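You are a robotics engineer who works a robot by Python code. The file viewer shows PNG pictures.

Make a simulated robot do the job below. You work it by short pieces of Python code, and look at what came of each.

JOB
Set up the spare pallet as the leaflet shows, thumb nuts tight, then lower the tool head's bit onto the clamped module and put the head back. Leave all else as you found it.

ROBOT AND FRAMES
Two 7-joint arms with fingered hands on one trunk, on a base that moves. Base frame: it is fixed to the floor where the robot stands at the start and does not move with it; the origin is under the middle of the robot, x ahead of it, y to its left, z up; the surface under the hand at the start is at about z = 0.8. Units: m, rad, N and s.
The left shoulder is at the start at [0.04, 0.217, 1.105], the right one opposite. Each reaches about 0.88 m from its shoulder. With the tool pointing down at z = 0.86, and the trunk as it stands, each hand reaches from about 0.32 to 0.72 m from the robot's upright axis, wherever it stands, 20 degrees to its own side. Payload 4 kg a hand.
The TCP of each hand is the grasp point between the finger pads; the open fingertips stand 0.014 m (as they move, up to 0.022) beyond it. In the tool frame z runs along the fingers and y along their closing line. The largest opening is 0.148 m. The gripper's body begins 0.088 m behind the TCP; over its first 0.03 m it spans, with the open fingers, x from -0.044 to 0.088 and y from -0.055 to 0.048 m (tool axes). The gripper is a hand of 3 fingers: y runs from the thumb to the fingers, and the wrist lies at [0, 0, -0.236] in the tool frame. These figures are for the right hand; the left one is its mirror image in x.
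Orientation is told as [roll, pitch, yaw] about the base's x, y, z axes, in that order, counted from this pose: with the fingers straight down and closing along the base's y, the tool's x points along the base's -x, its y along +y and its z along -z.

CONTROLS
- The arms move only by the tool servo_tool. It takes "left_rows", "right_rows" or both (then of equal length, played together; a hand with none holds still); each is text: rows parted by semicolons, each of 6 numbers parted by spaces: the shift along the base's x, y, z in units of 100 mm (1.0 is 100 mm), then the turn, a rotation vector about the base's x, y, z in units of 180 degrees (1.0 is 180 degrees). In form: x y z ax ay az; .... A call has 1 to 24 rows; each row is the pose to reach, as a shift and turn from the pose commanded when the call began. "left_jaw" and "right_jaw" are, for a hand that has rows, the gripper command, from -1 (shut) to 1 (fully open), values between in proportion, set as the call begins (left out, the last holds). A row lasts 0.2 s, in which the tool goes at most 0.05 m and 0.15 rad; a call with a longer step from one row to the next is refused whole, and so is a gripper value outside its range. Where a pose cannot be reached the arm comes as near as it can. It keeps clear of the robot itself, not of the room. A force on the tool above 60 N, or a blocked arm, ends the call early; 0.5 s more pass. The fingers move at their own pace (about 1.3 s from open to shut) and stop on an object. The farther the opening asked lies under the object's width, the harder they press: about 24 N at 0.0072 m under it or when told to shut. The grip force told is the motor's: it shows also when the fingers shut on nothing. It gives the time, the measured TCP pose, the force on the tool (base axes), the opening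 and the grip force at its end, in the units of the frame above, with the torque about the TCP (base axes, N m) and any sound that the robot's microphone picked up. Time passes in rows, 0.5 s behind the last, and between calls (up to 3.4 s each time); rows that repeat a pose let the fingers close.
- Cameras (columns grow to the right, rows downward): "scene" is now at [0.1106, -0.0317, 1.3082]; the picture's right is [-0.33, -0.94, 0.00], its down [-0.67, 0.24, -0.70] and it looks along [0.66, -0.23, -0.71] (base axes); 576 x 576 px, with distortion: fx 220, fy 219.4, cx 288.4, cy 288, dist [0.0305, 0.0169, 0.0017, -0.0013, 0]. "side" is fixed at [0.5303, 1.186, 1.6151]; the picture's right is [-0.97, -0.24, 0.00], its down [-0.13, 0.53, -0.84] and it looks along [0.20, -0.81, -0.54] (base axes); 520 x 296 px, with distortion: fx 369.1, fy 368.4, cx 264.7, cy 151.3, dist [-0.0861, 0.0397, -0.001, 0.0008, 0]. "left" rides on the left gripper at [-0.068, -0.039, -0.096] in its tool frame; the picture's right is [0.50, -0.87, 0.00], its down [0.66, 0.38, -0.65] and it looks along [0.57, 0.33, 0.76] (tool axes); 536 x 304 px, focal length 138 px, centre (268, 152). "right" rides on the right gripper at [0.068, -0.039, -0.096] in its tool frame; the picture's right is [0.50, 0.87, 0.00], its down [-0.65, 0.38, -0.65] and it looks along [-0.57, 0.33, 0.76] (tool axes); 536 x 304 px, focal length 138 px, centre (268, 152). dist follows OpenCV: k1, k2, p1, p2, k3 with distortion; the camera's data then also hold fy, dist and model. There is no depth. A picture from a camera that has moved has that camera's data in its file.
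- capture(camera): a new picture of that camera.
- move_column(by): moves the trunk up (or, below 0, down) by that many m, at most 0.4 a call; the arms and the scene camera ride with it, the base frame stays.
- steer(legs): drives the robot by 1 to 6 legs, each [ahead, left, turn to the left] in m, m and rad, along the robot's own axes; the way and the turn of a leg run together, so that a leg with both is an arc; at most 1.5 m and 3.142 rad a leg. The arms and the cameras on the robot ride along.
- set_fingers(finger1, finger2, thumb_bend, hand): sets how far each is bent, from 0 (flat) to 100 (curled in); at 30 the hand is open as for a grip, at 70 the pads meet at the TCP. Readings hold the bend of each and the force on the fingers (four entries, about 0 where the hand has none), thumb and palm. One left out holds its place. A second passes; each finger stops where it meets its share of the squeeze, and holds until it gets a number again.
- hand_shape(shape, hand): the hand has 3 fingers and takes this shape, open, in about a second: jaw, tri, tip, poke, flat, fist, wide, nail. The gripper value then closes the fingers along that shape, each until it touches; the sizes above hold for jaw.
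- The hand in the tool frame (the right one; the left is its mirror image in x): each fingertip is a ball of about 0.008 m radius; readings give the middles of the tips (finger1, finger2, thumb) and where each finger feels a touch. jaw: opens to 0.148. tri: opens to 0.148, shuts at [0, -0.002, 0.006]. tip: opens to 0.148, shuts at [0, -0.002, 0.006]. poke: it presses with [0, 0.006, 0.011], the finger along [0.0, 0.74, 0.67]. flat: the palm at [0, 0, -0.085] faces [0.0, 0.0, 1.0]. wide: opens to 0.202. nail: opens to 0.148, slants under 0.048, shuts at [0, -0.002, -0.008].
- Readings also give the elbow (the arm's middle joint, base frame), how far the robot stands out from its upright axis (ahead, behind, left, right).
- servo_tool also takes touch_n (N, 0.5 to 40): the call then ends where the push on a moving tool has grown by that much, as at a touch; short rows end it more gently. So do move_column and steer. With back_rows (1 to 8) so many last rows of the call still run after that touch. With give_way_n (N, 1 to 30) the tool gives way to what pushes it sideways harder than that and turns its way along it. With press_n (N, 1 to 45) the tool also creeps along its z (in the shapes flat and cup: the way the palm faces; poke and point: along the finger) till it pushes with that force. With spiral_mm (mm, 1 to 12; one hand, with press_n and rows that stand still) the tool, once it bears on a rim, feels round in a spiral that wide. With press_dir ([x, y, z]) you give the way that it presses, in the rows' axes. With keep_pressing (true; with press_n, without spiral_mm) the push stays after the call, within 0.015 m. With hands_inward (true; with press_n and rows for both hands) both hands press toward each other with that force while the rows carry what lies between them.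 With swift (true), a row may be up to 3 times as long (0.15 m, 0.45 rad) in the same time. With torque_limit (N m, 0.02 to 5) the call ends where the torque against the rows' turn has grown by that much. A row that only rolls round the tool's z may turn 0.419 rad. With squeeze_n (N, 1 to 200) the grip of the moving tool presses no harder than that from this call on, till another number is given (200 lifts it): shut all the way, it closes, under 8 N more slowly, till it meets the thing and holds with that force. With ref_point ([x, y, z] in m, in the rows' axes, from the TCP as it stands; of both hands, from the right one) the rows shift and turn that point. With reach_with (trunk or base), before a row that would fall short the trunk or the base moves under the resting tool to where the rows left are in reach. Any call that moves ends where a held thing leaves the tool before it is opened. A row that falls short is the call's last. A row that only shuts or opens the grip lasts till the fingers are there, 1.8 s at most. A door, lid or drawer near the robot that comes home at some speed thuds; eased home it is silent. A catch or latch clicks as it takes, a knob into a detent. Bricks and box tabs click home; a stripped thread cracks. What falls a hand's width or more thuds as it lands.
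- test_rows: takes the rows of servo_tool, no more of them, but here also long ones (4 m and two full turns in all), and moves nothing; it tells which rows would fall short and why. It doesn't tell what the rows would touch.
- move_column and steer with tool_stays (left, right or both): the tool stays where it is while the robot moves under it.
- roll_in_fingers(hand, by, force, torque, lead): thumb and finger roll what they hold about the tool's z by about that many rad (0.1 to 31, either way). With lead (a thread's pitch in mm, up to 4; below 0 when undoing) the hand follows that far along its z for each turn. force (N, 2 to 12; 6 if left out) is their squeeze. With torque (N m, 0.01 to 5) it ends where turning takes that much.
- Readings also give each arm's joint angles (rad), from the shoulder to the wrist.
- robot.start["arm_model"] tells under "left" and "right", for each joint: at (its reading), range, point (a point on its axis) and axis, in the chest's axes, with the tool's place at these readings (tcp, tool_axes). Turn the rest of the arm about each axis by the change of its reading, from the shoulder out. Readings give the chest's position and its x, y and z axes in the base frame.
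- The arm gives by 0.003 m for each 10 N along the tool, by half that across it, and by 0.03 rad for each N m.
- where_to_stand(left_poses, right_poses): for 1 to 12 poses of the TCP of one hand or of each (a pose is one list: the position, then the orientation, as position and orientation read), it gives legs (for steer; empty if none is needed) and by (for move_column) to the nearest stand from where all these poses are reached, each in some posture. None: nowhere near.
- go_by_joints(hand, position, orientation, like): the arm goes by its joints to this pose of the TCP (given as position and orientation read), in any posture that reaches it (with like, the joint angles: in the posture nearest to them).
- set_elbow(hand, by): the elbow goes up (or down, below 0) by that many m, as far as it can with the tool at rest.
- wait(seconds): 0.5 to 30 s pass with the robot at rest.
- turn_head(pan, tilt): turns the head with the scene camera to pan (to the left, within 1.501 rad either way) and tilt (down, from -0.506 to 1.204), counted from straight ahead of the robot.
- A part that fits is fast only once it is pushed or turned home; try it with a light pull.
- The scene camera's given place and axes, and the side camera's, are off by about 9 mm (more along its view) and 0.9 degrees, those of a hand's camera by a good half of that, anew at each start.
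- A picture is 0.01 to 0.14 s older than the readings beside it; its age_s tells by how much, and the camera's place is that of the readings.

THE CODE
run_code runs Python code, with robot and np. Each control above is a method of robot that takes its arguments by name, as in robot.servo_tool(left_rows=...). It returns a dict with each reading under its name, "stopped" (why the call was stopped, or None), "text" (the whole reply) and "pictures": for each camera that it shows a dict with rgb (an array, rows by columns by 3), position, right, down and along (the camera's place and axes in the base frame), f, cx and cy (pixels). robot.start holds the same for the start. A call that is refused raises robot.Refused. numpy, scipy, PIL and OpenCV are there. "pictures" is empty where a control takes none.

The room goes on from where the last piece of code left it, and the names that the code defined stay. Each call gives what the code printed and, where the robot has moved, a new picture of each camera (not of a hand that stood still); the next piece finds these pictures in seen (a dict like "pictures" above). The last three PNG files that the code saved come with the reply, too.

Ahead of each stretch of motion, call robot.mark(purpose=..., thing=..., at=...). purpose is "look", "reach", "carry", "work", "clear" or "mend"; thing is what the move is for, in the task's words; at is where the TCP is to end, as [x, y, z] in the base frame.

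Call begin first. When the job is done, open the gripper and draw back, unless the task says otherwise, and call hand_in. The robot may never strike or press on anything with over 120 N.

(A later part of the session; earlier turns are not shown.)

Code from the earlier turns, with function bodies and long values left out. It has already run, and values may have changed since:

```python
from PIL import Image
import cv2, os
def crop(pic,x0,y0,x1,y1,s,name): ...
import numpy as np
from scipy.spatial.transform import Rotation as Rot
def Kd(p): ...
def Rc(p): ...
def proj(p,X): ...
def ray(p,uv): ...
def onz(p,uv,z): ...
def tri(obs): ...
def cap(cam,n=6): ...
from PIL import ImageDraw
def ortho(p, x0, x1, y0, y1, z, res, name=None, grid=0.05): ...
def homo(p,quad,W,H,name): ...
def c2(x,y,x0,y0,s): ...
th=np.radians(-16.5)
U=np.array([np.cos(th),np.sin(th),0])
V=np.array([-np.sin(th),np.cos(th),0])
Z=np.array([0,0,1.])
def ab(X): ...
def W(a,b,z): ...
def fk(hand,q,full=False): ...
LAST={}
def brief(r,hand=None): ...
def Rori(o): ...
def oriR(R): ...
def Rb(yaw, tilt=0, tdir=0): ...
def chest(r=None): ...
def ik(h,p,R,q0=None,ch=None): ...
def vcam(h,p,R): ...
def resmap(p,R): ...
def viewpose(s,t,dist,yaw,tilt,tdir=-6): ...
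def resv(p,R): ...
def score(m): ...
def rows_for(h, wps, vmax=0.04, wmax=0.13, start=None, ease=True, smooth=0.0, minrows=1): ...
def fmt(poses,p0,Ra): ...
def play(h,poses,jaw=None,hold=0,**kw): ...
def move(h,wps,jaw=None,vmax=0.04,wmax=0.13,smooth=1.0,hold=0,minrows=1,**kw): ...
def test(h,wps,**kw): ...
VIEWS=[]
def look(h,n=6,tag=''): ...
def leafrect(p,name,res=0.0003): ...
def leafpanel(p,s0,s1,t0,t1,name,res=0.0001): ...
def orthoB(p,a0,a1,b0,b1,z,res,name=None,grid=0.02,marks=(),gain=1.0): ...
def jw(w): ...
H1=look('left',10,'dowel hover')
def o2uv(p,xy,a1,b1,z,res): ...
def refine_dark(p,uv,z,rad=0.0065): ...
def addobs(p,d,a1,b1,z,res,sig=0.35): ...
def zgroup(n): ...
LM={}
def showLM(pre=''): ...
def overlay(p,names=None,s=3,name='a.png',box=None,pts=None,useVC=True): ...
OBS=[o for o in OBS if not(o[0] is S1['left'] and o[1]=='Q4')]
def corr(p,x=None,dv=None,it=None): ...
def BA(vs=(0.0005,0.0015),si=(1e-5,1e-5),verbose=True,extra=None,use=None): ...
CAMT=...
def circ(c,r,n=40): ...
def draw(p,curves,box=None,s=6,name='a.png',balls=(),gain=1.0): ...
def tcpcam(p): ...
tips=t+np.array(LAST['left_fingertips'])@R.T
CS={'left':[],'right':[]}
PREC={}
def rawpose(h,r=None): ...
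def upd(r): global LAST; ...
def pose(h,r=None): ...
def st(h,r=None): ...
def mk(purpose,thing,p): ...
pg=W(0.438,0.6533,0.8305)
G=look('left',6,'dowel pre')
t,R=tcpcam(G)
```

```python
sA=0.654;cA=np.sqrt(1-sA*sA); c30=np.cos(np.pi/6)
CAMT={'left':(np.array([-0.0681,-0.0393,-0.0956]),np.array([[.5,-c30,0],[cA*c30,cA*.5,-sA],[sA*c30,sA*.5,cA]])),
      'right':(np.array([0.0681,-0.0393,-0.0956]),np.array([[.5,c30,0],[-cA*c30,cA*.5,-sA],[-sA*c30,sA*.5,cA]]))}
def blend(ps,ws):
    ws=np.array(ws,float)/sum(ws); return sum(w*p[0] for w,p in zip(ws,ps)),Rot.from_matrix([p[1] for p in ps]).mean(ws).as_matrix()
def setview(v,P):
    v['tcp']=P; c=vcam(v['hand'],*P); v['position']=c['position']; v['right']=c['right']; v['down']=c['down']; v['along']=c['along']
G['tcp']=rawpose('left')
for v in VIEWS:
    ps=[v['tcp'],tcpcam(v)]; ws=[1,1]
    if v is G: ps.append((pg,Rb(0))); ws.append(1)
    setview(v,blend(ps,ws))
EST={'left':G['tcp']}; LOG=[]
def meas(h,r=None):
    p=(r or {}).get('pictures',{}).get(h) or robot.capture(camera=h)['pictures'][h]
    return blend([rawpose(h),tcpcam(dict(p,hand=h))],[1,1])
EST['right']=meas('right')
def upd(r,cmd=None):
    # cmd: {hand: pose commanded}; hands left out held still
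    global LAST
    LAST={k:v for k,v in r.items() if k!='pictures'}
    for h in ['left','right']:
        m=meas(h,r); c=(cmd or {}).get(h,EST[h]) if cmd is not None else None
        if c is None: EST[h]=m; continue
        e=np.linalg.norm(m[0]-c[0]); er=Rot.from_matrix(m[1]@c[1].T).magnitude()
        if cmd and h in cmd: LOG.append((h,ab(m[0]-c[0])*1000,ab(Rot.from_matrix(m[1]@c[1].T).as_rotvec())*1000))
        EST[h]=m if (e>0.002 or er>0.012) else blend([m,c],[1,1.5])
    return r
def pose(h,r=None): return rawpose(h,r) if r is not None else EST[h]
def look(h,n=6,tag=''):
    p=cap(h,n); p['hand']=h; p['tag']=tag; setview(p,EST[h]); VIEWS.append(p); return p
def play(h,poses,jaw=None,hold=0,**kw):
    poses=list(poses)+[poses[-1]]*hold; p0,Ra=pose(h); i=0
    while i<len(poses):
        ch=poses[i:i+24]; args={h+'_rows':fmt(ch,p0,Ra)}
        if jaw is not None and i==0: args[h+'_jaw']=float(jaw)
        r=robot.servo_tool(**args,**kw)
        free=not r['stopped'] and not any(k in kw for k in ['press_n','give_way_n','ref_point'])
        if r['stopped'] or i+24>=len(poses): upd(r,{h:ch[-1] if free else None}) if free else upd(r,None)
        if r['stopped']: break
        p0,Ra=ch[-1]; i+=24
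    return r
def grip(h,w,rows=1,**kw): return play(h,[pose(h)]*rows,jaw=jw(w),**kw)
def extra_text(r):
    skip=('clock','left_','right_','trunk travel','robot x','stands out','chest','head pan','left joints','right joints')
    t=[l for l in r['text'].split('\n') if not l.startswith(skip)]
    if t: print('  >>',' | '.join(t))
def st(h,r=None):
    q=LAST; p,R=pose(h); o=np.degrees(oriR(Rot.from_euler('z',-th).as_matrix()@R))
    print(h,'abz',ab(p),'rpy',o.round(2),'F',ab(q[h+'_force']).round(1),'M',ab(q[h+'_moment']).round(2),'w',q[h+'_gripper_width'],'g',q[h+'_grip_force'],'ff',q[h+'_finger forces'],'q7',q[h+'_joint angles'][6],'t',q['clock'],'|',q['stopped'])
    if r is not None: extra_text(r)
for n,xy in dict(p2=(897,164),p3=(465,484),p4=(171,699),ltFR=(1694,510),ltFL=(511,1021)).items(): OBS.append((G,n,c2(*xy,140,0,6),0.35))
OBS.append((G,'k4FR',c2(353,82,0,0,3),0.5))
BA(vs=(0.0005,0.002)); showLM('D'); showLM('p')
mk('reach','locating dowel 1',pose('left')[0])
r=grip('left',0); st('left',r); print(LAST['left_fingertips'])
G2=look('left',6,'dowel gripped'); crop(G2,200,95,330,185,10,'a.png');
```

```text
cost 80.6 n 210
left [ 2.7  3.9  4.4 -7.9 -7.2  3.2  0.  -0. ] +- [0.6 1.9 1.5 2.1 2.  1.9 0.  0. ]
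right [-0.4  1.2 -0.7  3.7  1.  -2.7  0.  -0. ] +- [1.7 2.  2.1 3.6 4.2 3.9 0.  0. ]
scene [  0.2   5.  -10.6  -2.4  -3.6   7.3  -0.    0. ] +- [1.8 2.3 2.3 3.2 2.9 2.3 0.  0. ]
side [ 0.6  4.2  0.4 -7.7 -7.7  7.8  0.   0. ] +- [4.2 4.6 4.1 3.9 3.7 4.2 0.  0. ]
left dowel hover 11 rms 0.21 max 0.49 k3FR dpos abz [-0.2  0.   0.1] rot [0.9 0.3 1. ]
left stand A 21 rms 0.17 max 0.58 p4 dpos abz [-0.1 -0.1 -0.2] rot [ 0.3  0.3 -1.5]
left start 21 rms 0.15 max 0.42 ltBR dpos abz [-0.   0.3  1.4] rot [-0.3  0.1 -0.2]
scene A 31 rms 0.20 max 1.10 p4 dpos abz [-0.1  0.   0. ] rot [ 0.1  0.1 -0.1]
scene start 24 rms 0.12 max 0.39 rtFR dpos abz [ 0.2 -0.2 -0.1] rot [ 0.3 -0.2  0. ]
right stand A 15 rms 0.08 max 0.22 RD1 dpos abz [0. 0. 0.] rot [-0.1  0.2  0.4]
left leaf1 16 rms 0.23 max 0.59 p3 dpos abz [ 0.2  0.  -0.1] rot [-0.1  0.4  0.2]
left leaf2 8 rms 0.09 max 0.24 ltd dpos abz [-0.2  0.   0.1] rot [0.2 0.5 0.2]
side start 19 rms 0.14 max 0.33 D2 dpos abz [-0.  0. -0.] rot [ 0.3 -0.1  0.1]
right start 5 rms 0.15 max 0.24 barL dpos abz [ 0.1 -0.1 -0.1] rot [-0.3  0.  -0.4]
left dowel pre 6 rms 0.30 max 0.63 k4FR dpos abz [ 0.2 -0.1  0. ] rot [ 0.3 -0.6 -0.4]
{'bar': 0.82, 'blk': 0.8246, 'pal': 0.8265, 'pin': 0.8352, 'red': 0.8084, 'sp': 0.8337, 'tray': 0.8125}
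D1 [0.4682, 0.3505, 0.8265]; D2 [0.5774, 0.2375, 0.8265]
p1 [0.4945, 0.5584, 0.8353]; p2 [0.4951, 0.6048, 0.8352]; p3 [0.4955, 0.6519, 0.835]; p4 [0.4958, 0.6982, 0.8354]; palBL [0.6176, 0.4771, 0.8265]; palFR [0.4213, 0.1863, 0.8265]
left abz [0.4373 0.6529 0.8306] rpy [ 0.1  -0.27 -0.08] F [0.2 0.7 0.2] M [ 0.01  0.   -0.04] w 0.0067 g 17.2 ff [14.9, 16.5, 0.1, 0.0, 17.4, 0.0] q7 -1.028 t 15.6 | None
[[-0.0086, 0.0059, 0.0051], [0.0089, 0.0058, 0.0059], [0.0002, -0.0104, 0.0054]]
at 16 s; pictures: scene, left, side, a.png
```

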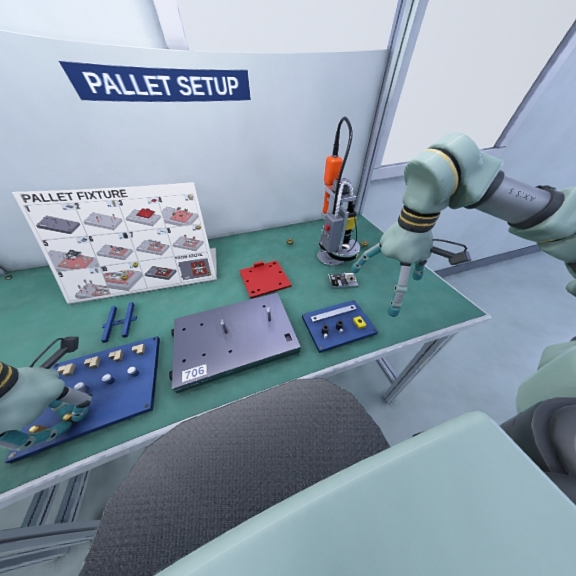

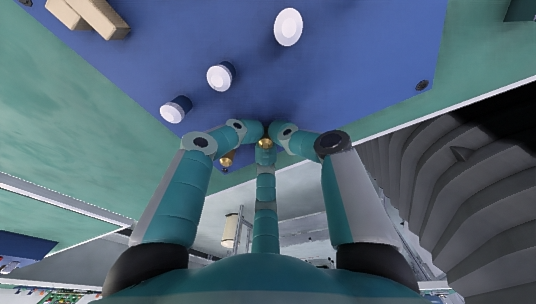

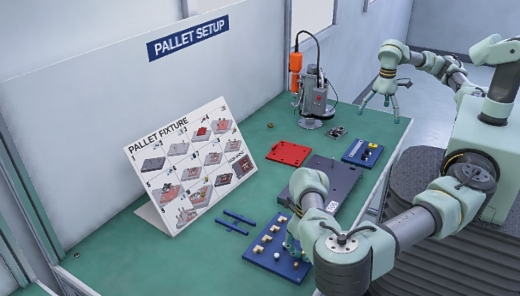

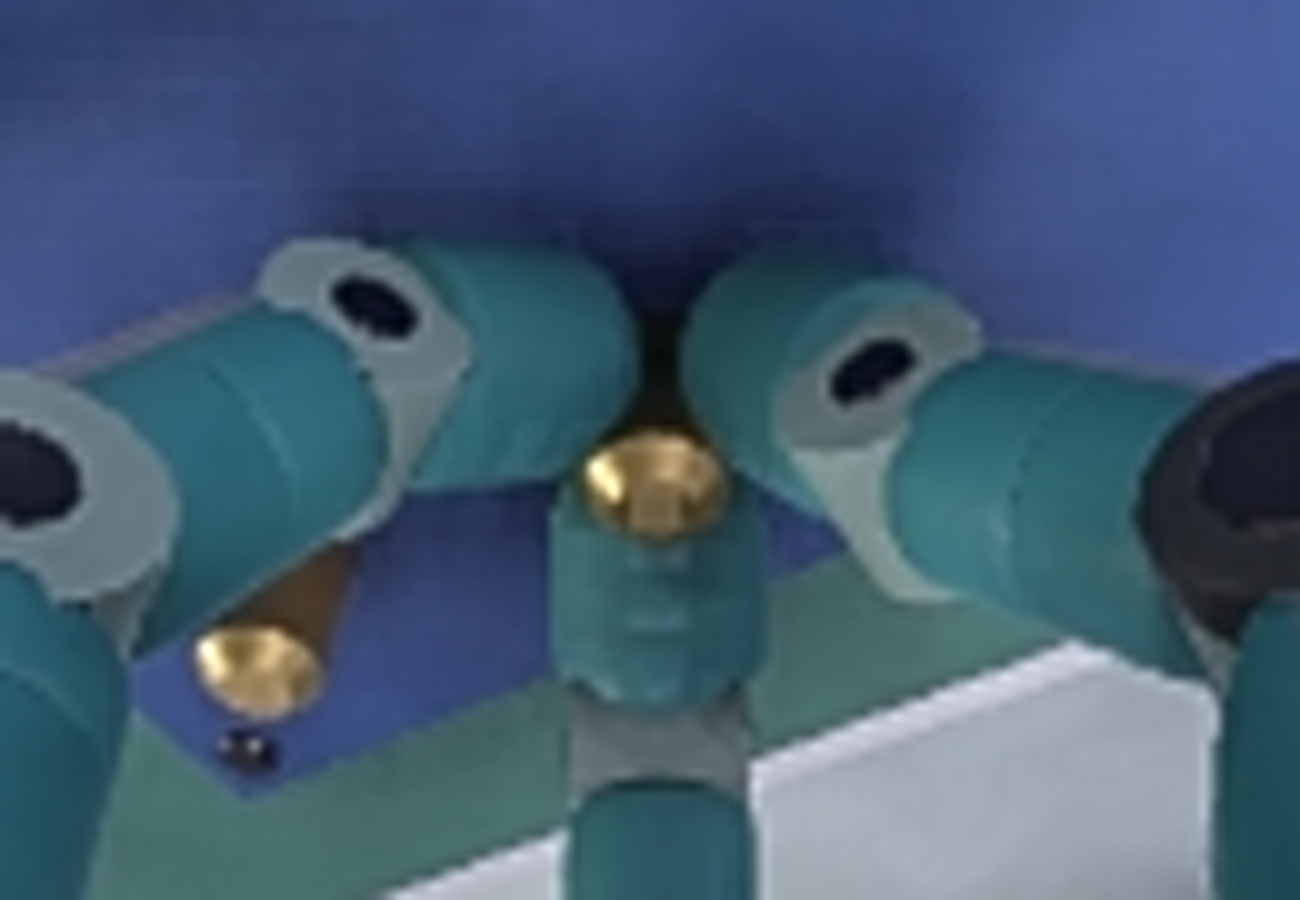

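```python
p0,Rq=pose('left'); GZ=p0[2]-0.8125
hv=LM['D1']*[1,1,0]+0.888*Z
mk('carry','locating dowel 1',LM['D1']+GZ*Z)
r=move('left',[(p0+0.022*Z,Rq)],vmax=0.012,smooth=0); st('left',r)
if not r['stopped'] and LAST['left_gripper_width']>0.004:
    r=move('left',[(p0+0.065*Z,Rq),(hv+0.01*Z+0.03*V,Rb(15)),(hv,Rb(15))],smooth=1.0); st('left',r)
H2=look('left',8,'D1 hover'); overlay(H2,s=3,name='a.png'); t,R=pose('left')
draw(H2,[circ(LM['D1'],0.004),[t],circ(t,0.006),[t*[1,1,0]+0.8265*Z]],(200,85,330,175),10,'b.png');
```

```text
left abz [0.4378 0.6529 0.8526] rpy [ 0.11 -0.31 -0.07] F [ 0.1 -0.1  0.2] M [ 0.02  0.01 -0.01] w 0.0059 g 16.7 ff [14.5, 16.6, 0.1, 0.0, 17.1, 0.0] q7 -1.063 t 16.8 | None
left abz [0.4686 0.3501 0.8876] rpy [-0.08  0.04 14.98] F [0.8 0.8 0. ] M [0.03 0.03 0.01] w 0.0059 g 17.2 ff [15.0, 16.0, 0.0, 0.0, 17.7, 0.1] q7 -0.216 t 20.1 | None
at 20 s; pictures: scene, left, side, a.png, b.png
```

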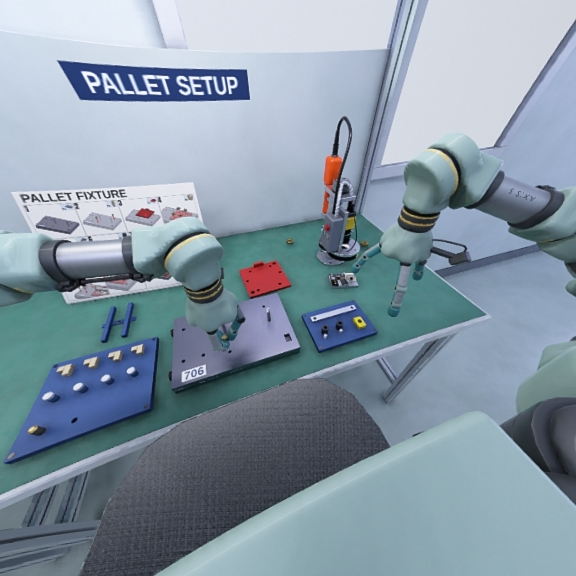

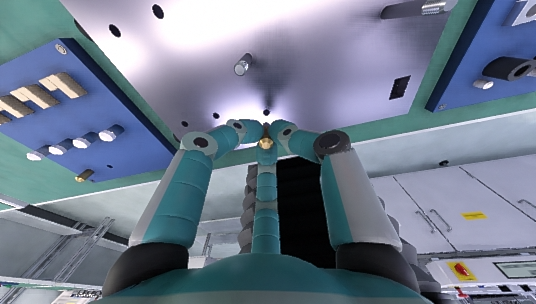

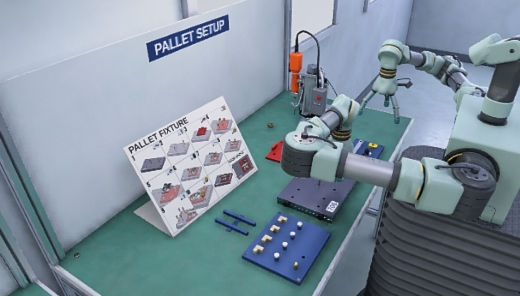

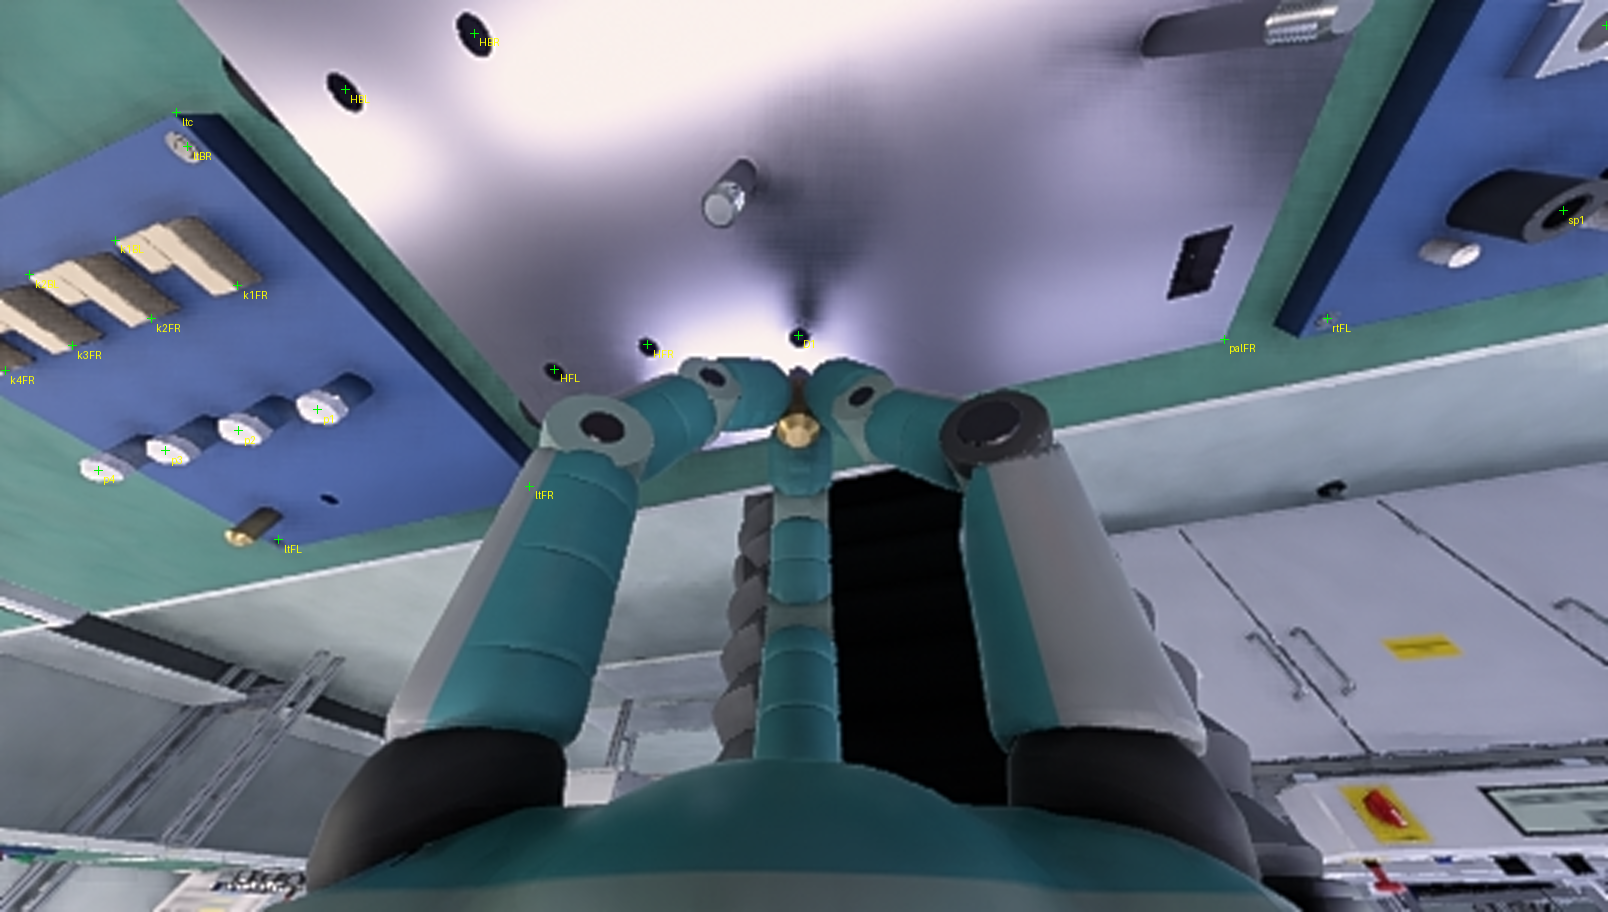

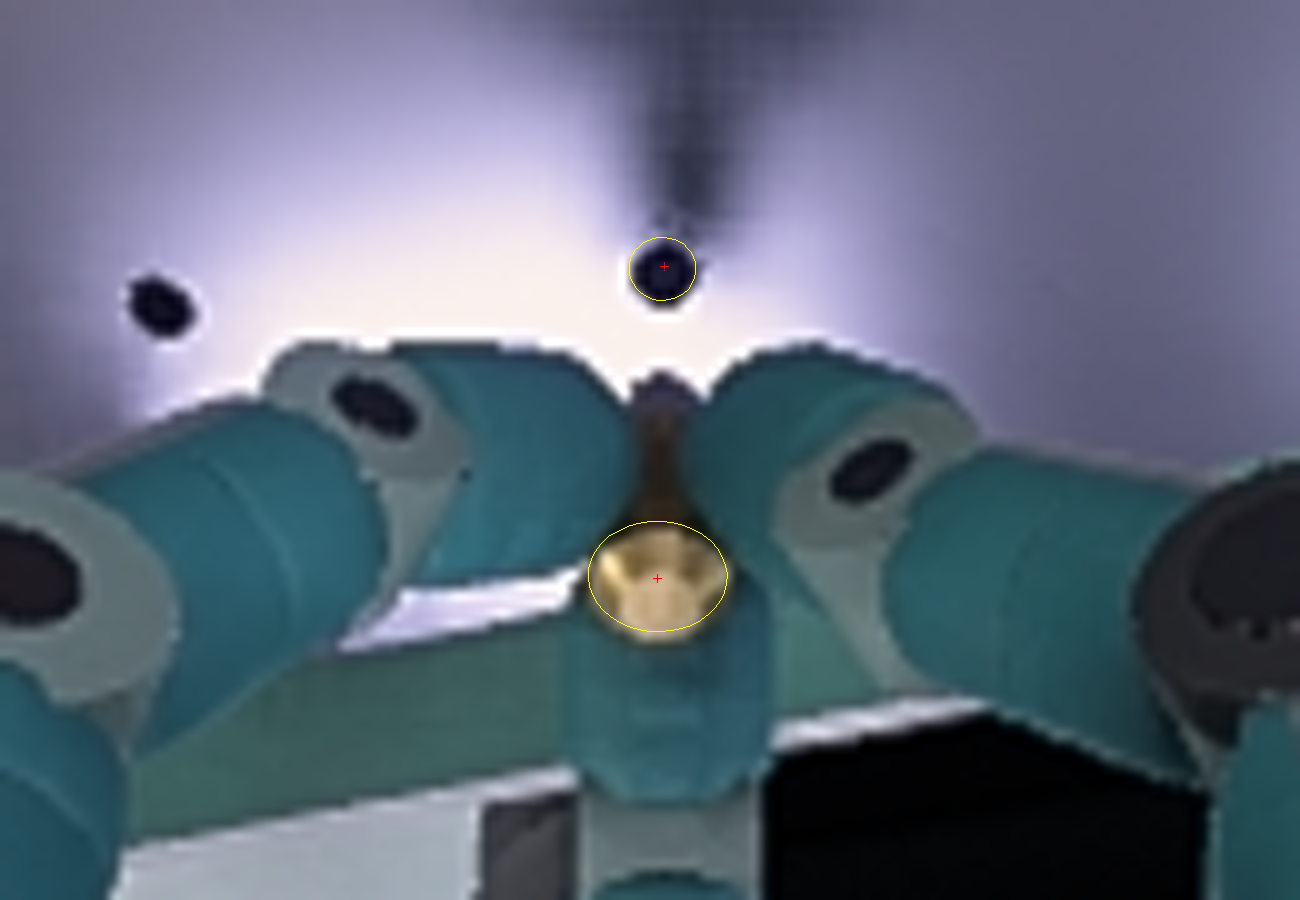

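```python
def autoobs(v,names,z=None,sig=0.3,rad=0.0065):
    q=corr(v)
    for n in names:
        uv=proj(q,LM[n])[0]; u2=refine_dark(q,uv,LM[n][2],rad)
        if np.linalg.norm(u2-uv)<3: OBS.append((v,n,u2,sig))
        else: print('skip',n,u2-uv)
autoobs(H2,['D1','HBL','HBR','HFR'])
for n,xy in dict(ltBR=(183,147),ltc=(179,114),k1BL=(116,242),k2BL=(29,275),k2FR=(153,319),k3FR=(73,346),palFR=(1225,341),sp1=(1565,212)).items(): OBS.append((H2,n,c2(*xy,0,0,3),0.5))
BA(vs=(0.0005,0.002),verbose=False); showLM('D')
def rel(v,X):
    # where X lies for the hand's present estimate, as seen in view v (removes that view's pose error)
    return onz(corr(v,None,np.zeros(6)),proj(corr(v),X)[0],X[2])[0]
hx=rel(H2,LM['D1']); print(ab(hx))
mk('carry','locating dowel 1',hx+GZ*Z)
r=move('left',[(hx+(GZ+0.016)*Z,Rb(15))],vmax=0.02); st('left',r)
r=move('left',[(hx+(GZ-0.002)*Z,Rb(15))],vmax=0.003,touch_n=5); st('left',r)
```

```text
cost 95.3 n 234
{'bar': 0.82, 'blk': 0.8244, 'pal': 0.8265, 'pin': 0.8351, 'red': 0.8084, 'sp': 0.8337, 'tray': 0.8125}
D1 [0.4685, 0.35, 0.8265]; D2 [0.5774, 0.2375, 0.8266]
[0.4684 0.35   0.8265]
left abz [0.4684 0.35   0.8607] rpy [-0.1   0.03 14.98] F [-0.   0.1  0. ] M [0.01 0.04 0.01] w 0.0058 g 16.7 ff [15.0, 15.9, 0.0, 0.0, 17.7, 0.1] q7 -0.192 t 21.2 | None
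left abz [0.4672 0.3503 0.8487] rpy [-0.15  0.21 15.01] F [-1.3 -0.8 -0.6] M [-0.03  0.03 -0.01] w 0.006 g 23.7 ff [21.7, 22.7, 0.0, 0.0, 26.1, 0.0] q7 -0.185 t 23.3 | stopped in row 8 (left hand): the force on the tool changed by as much as was asked; the commanded pose now lies on the row's line, as far along as the tool got
  >> stopped in row 8 (left hand): the force on the tool changed by as much as was asked; the commanded pose now lies on the row's line, as far along as the tool got
at 23 s; pictures: scene, left, side
```

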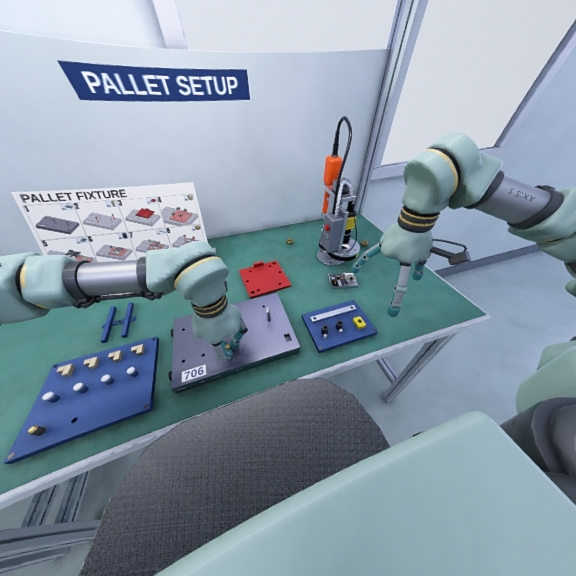

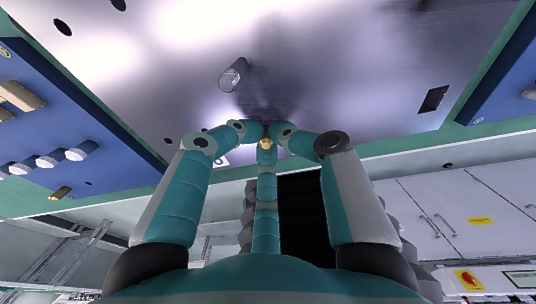

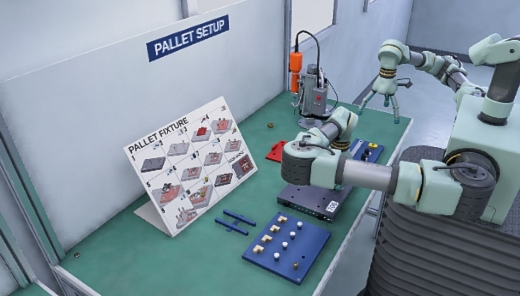

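```python
Ga=look('left',6,'D1 touch')
mk('work','locating dowel 1',hx+GZ*Z)
r=play('left',[pose('left')]*4,press_n=15); st('left',r)
Gb=look('left',6,'D1 pressed')
a=draw(Ga,[circ(LM['D1'],0.006)],(220,100,315,165),10,None);b=draw(Gb,[circ(LM['D1'],0.006)],(220,100,315,165),10,None); Image.fromarray(np.vstack([a,b])).save('a.png')
```

```text
left abz [0.4675 0.3499 0.8436] rpy [-0.31  0.06 15.02] F [-1.8  0.5  7.6] M [-0.02  0.03 -0.02] w 0.0066 g 23.8 ff [22.6, 24.3, 0.0, 0.0, 26.4, 0.0] q7 -0.182 t 24.5 | None
  >> heard: snap
at 25 s; pictures: scene, left, side, a.png
```

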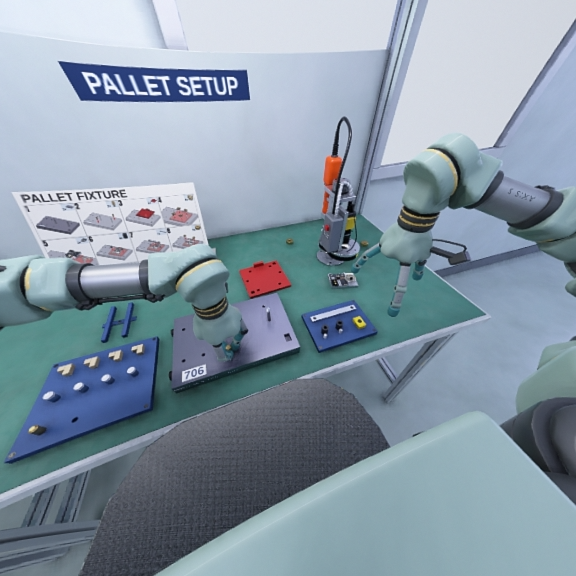

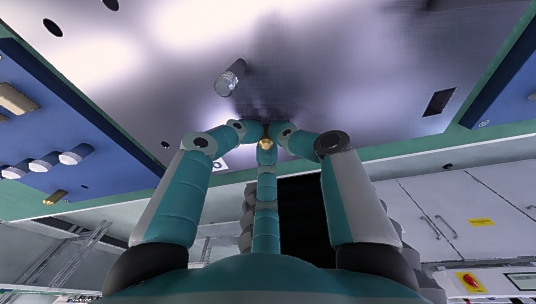

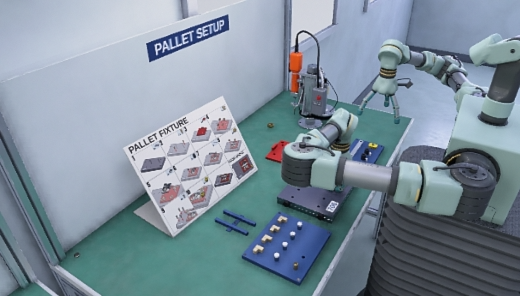

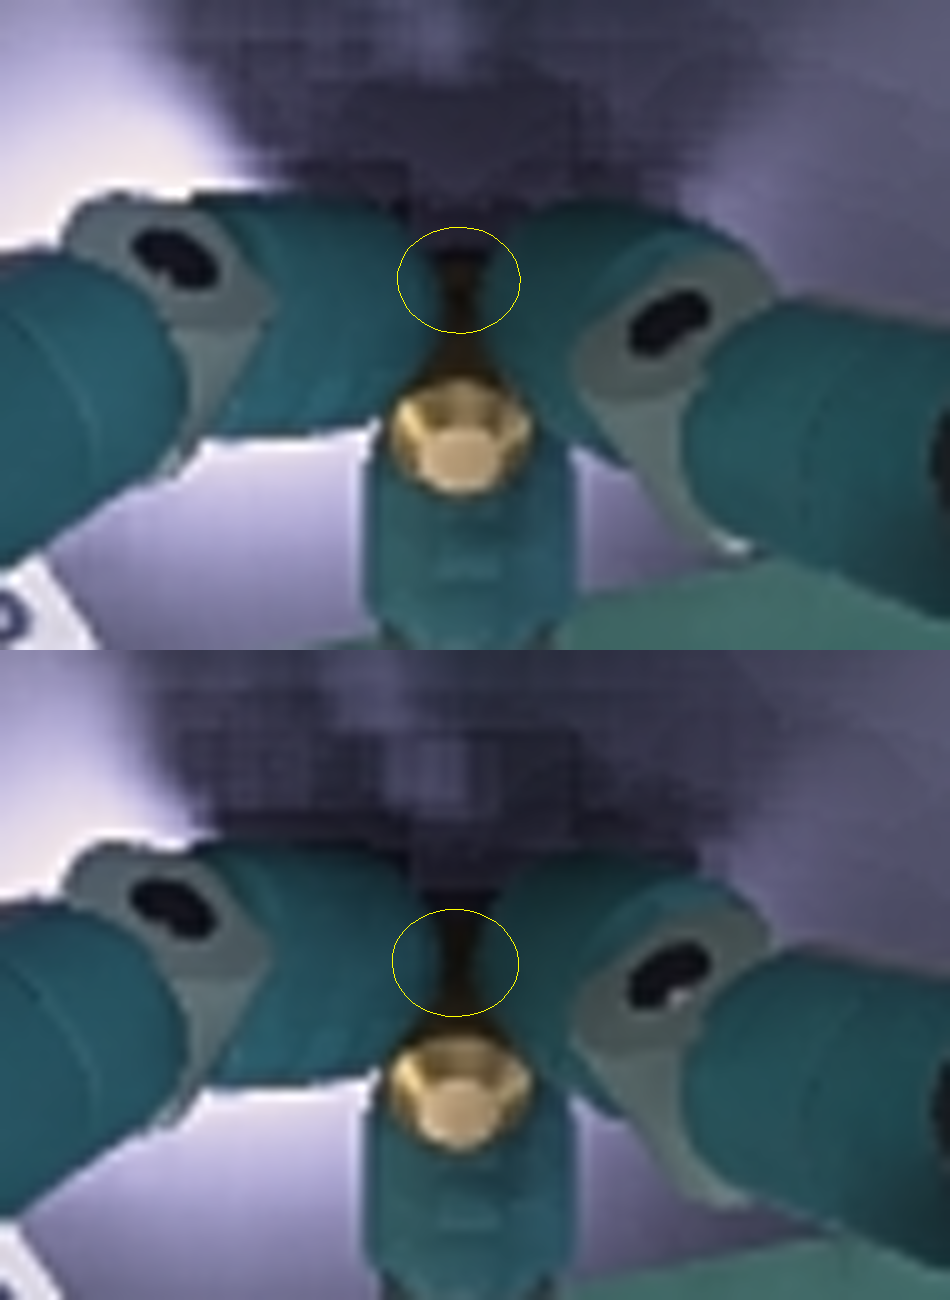

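```python
def release_and_go(h,w,wps,wait=2,**kw):
    P=pose(h); ps=[P]*wait+rows_for(h,wps,kw.pop('vmax',0.04),kw.pop('wmax',0.13),smooth=kw.pop('smooth',0.7))
    return play(h,ps,jaw=jw(w),**kw)
dw1=onz(corr(G),c2(677,362,200,95,10),0.8125)[0]; dw2=onz(corr(G),c2(302,547,200,95,10),0.8125)[0]; print(ab(dw1),ab(dw2))
dw2=W(0.4378,0.6986,0.8305)
p0,Rq=pose('left')
mk('clear','locating dowel 1',p0+0.045*Z)
r=release_and_go('left',0.032,[(p0+0.045*Z,Rq)],vmax=0.025); st('left',r)
Gc=look('left',6,'D1 done')
mk('reach','locating dowel 2',dw2)
r=move('left',[(p0+0.055*Z+0.04*V,Rb(12)),(dw2+0.05*Z,Rb(0)),(dw2+0.02*Z,Rb(0))],smooth=0.8); st('left',r)
G3=look('left',6,'dowel2 pre')
a=draw(Gc,[circ(LM['D1'],0.006),circ(LM['D1']+0.019*Z,0.006)],(220,100,315,165),10,None)
d2=dw2*[1,1,0]
b=draw(G3,[circ(d2+0.8125*Z,0.006),circ(d2+0.8315*Z,0.006)],(220,100,315,165),10,None); Image.fromarray(np.vstack([a,b])).save('a.png')
```

```text
[0.4374 0.6514 0.8125] [0.4376 0.6979 0.8125]
left abz [0.4675 0.3507 0.8843] rpy [-0.22  0.15 14.99] F [0.3 0.1 0.1] M [0.   0.   0.04] w 0.0335 g 0.2 ff [0.0, 0.1, 0.0, 0.0, 0.0, 0.0] q7 -0.206 t 28.2 | None
left abz [0.4381 0.6984 0.8504] rpy [ 0.13 -0.03  0.03] F [ 0.7  0.2 -0.5] M [ 0.01 -0.01 -0.01] w 0.0335 g 0.1 ff [0.1, 0.0, 0.0, 0.0, 0.0, 0.0] q7 -1.23 t 31.1 | None
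at 31 s; pictures: scene, left, side, a.png
```

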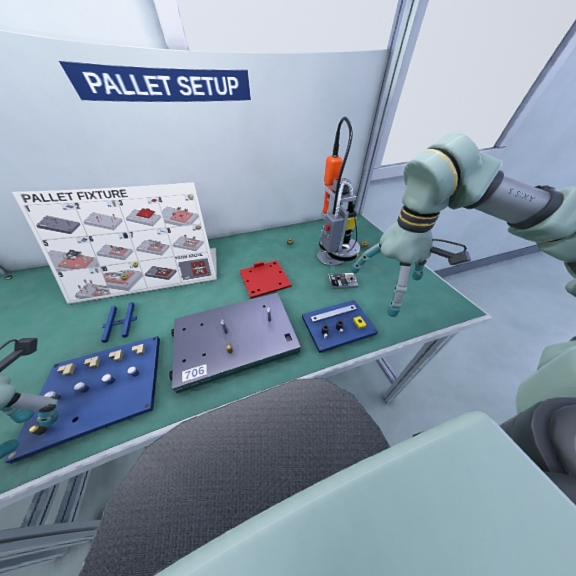

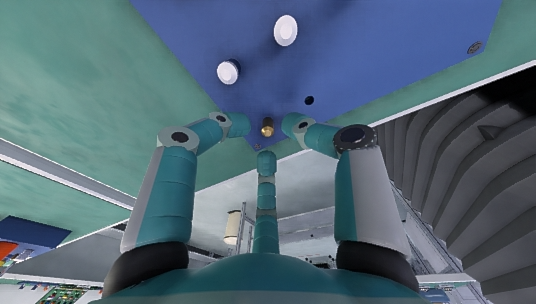

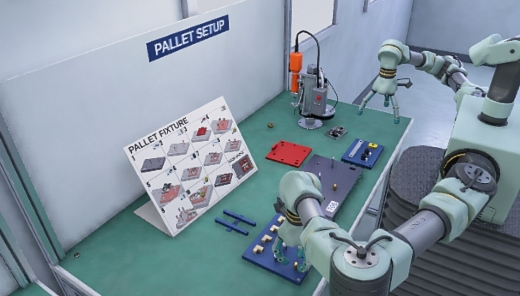

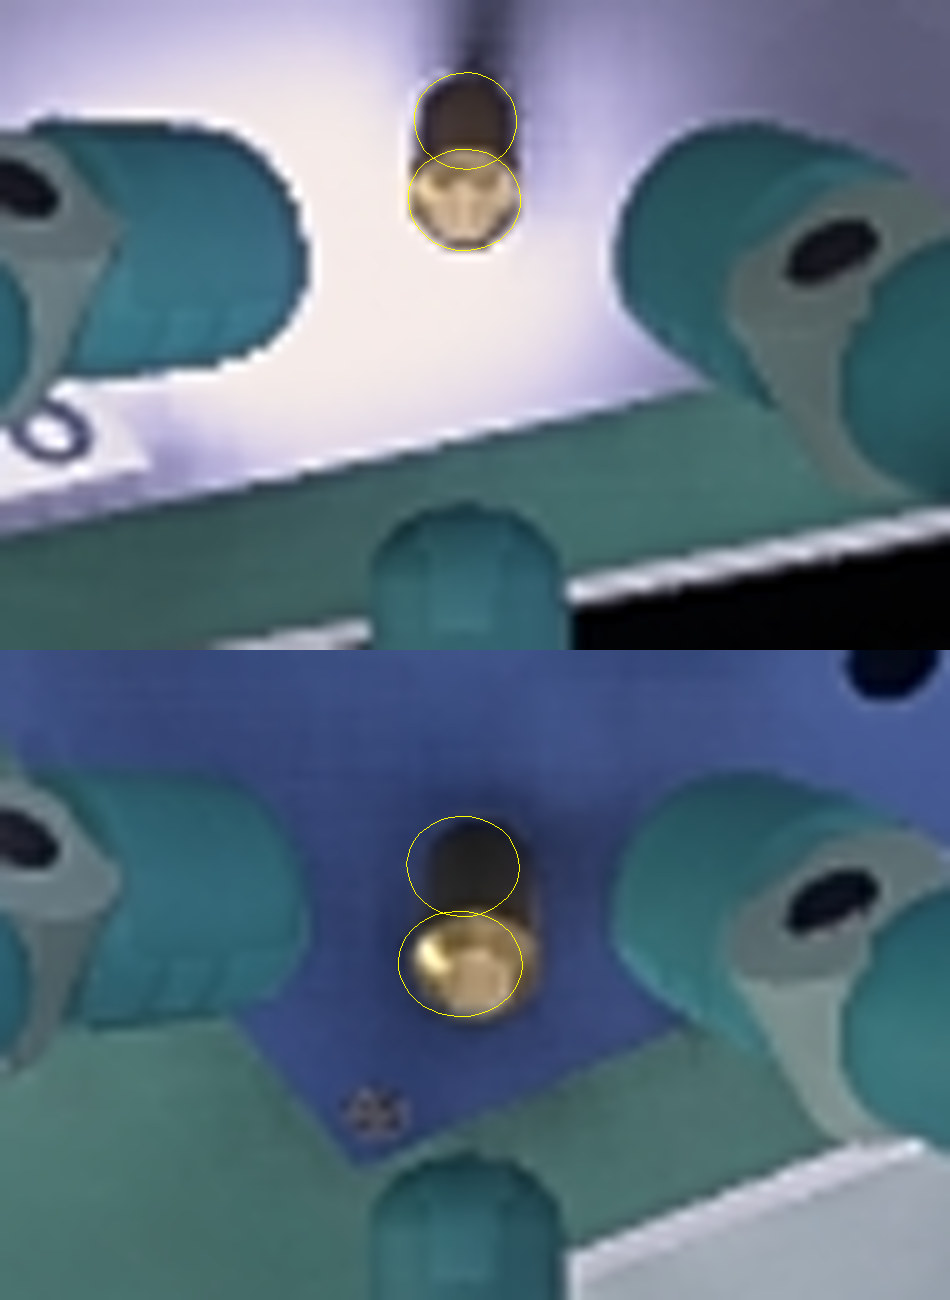

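```python
def seen_at(v,xy,box,s,z): return onz(corr(v,None,np.zeros(6)),c2(xy[0],xy[1],box[0],box[1],s),z)[0]
x1=seen_at(G3,(481,221),(220,100),10,0.8125); x2=seen_at(G3,(477,320),(220,100),10,0.8315); print(ab(x1),ab(x2))
pg=(x1+x2)/2*[1,1,0]+0.8305*Z
mk('reach','locating dowel 2',pg)
r=move('left',[(pg,Rb(0))],vmax=0.015); r=grip('left',0); st('left',r)
p0,Rq=pose('left'); GZ=p0[2]-0.8125
hv=LM['D2']*[1,1,0]+0.888*Z
mk('carry','locating dowel 2',LM['D2']+GZ*Z)
if LAST['left_gripper_width']>0.004:
    ps=[(p0+0.008*Z,Rq),(p0+0.02*Z,Rq)]+rows_for('left',[(p0+0.065*Z,Rq),(W(0.585,0.42,0.91),Rb(-10)),(hv+0.015*Z+0.03*V,Rb(-20)),(hv,Rb(-20))],smooth=1.0,start=(p0+0.02*Z,Rq))
    r=play('left',ps); st('left',r)
H3=look('left',8,'D2 hover'); overlay(H3,s=3,name='a.png'); t,R=pose('left')
draw(H3,[circ(LM['D2'],0.004),[t],circ(t,0.006),[t*[1,1,0]+0.8265*Z]],(200,85,330,175),10,'b.png');
```

```text
[0.4365 0.6971 0.8125] [0.4365 0.6975 0.8315]
left abz [0.4369 0.6967 0.8306] rpy [ 0.19 -0.03  0.06] F [ 0.5  0.2 -0.4] M [-0.02 -0.03 -0.01] w 0.0092 g 16.7 ff [14.2, 12.0, 0.0, 0.1, 13.9, 0.0] q7 -1.192 t 34.5 | None
left abz [0.5776 0.2373 0.8879] rpy [ -0.06  -0.03 -19.98] F [ 0.4  0.7 -0.8] M [ 0.01 -0.01  0.  ] w 0.0079 g 16.8 ff [18.5, 13.7, 0.0, 0.0, 14.5, 0.0] q7 -1.159 t 39.3 | None
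at 39 s; pictures: scene, left, side, a.png, b.png
```

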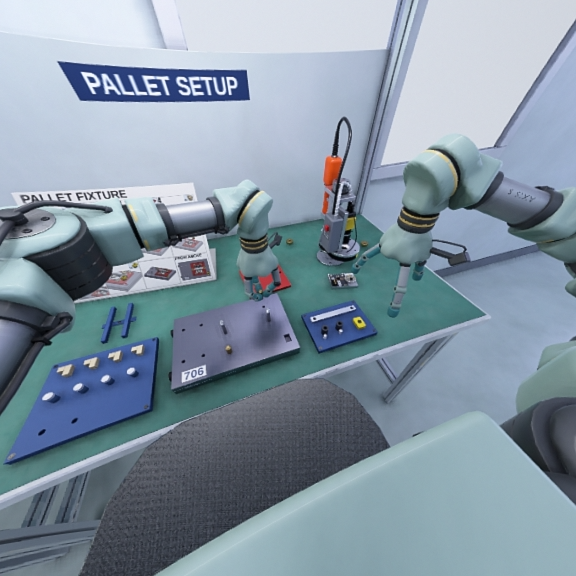

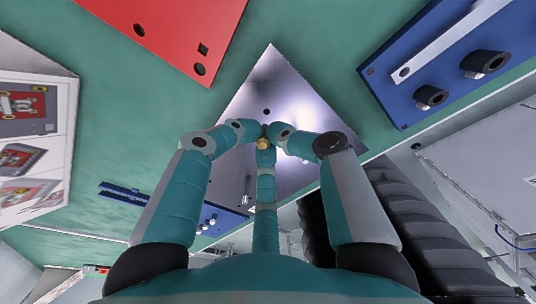

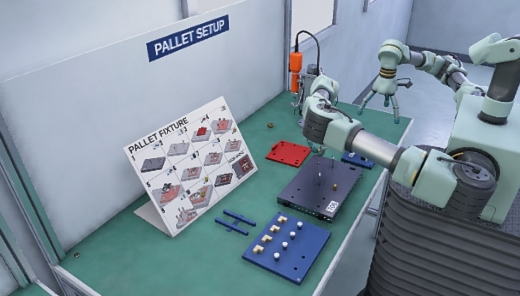

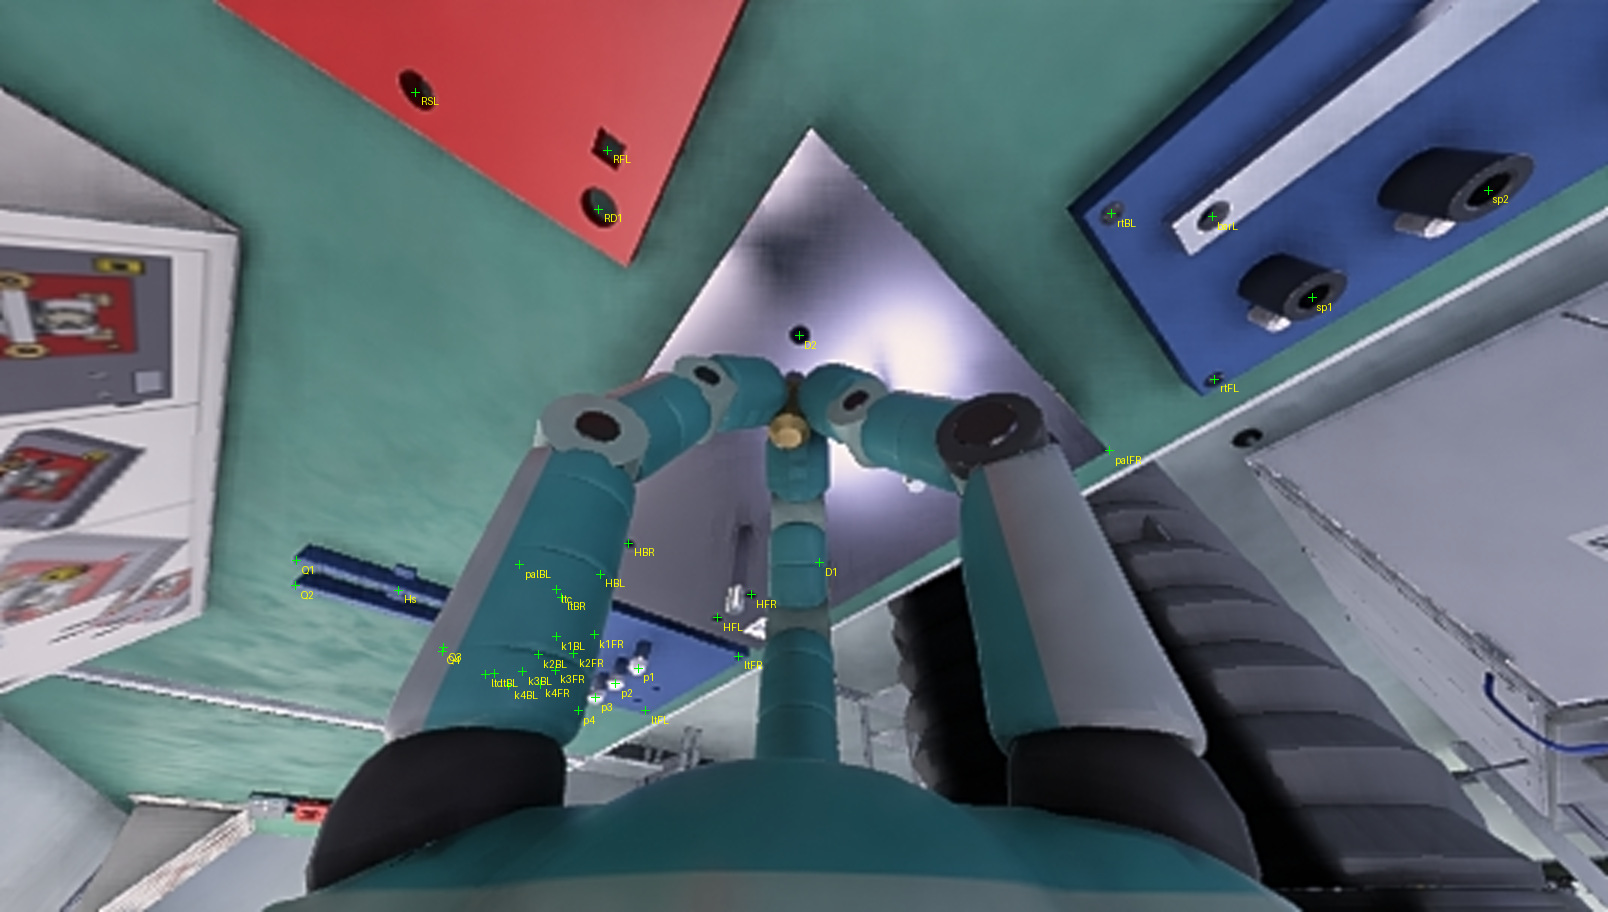

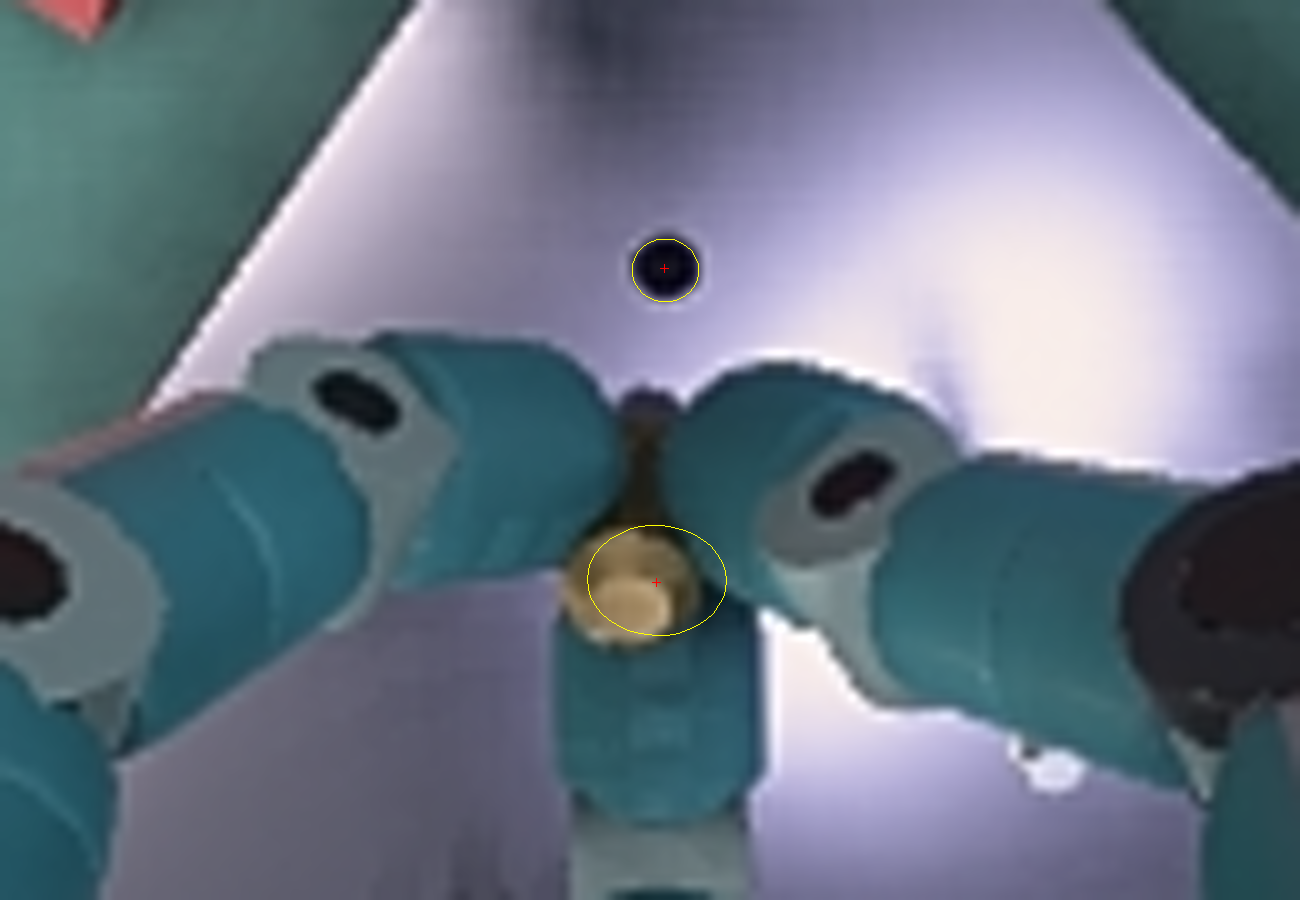

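```python
autoobs(H3,['D2'])
for n,xy in dict(RSL=(416,90),RFL=(608,148),RD1=(600,207),rtBL=(1112,213),barL=(1213,216),sp1=(1313,297),sp2=(1489,190),rtFL=(1214,380)).items(): OBS.append((H3,n,c2(*xy,0,0,3),0.5))
BA(vs=(0.0005,0.002),verbose=False); showLM('D')
hx=rel(H3,LM['D2'])-W(0.00085,0.0016,0); print(ab(hx))
Rq=Rb(-20)
r=move('left',[(hx+(GZ+0.014)*Z,Rq)],vmax=0.02); st('left',r)
r=move('left',[(hx+(GZ-0.002)*Z,Rq)],vmax=0.003,touch_n=5); st('left',r)
if pose('left')[0][2]<hx[2]+GZ+0.0052:
    mk('work','locating dowel 2',hx+GZ*Z)
    r=play('left',[pose('left')]*4,press_n=15); st('left',r)
Ga=look('left',6,'D2 touch'); draw(Ga,[circ(LM['D2'],0.006)],(220,100,315,165),10,'a.png');
```

```text
cost 97.2 n 252
{'bar': 0.8199, 'blk': 0.8243, 'pal': 0.8264, 'pin': 0.835, 'red': 0.8082, 'sp': 0.8336, 'tray': 0.8124}
D1 [0.4684, 0.3499, 0.8264]; D2 [0.5774, 0.2373, 0.8264]
[0.5767 0.2356 0.8264]
left abz [0.5765 0.236  0.8585] rpy [ -0.03  -0.03 -19.98] F [ 0.8 -0.3  0. ] M [-0.   -0.02 -0.04] w 0.0078 g 16.6 ff [19.1, 13.8, 0.0, 0.1, 14.3, 0.0] q7 -1.131 t 40.4 | None
left abz [0.5764 0.2355 0.8487] rpy [ -0.09  -0.14 -19.94] F [-0.5 -0.7  0.1] M [-0.06 -0.02  0.03] w 0.0079 g 23.8 ff [26.6, 19.6, 0.0, 0.1, 21.1, 0.0] q7 -1.124 t 42.3 | stopped in row 7 (left hand): the force on the tool changed by as much as was asked; the commanded pose now lies on the row's line, as far along as the tool got
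  >> stopped in row 7 (left hand): the force on the tool changed by as much as was asked; the commanded pose now lies on the row's line, as far along as the tool got
left abz [0.5764 0.2347 0.8436] rpy [ -0.12  -0.23 -19.89] F [-0.3 -0.3  8.9] M [ 0.04 -0.02  0.02] w 0.0077 g 23.9 ff [28.4, 22.1, 0.0, 0.0, 22.8, 0.1] q7 -1.119 t 43.4 | None
  >> heard: snap
at 43 s; pictures: scene, left, side, a.png
```

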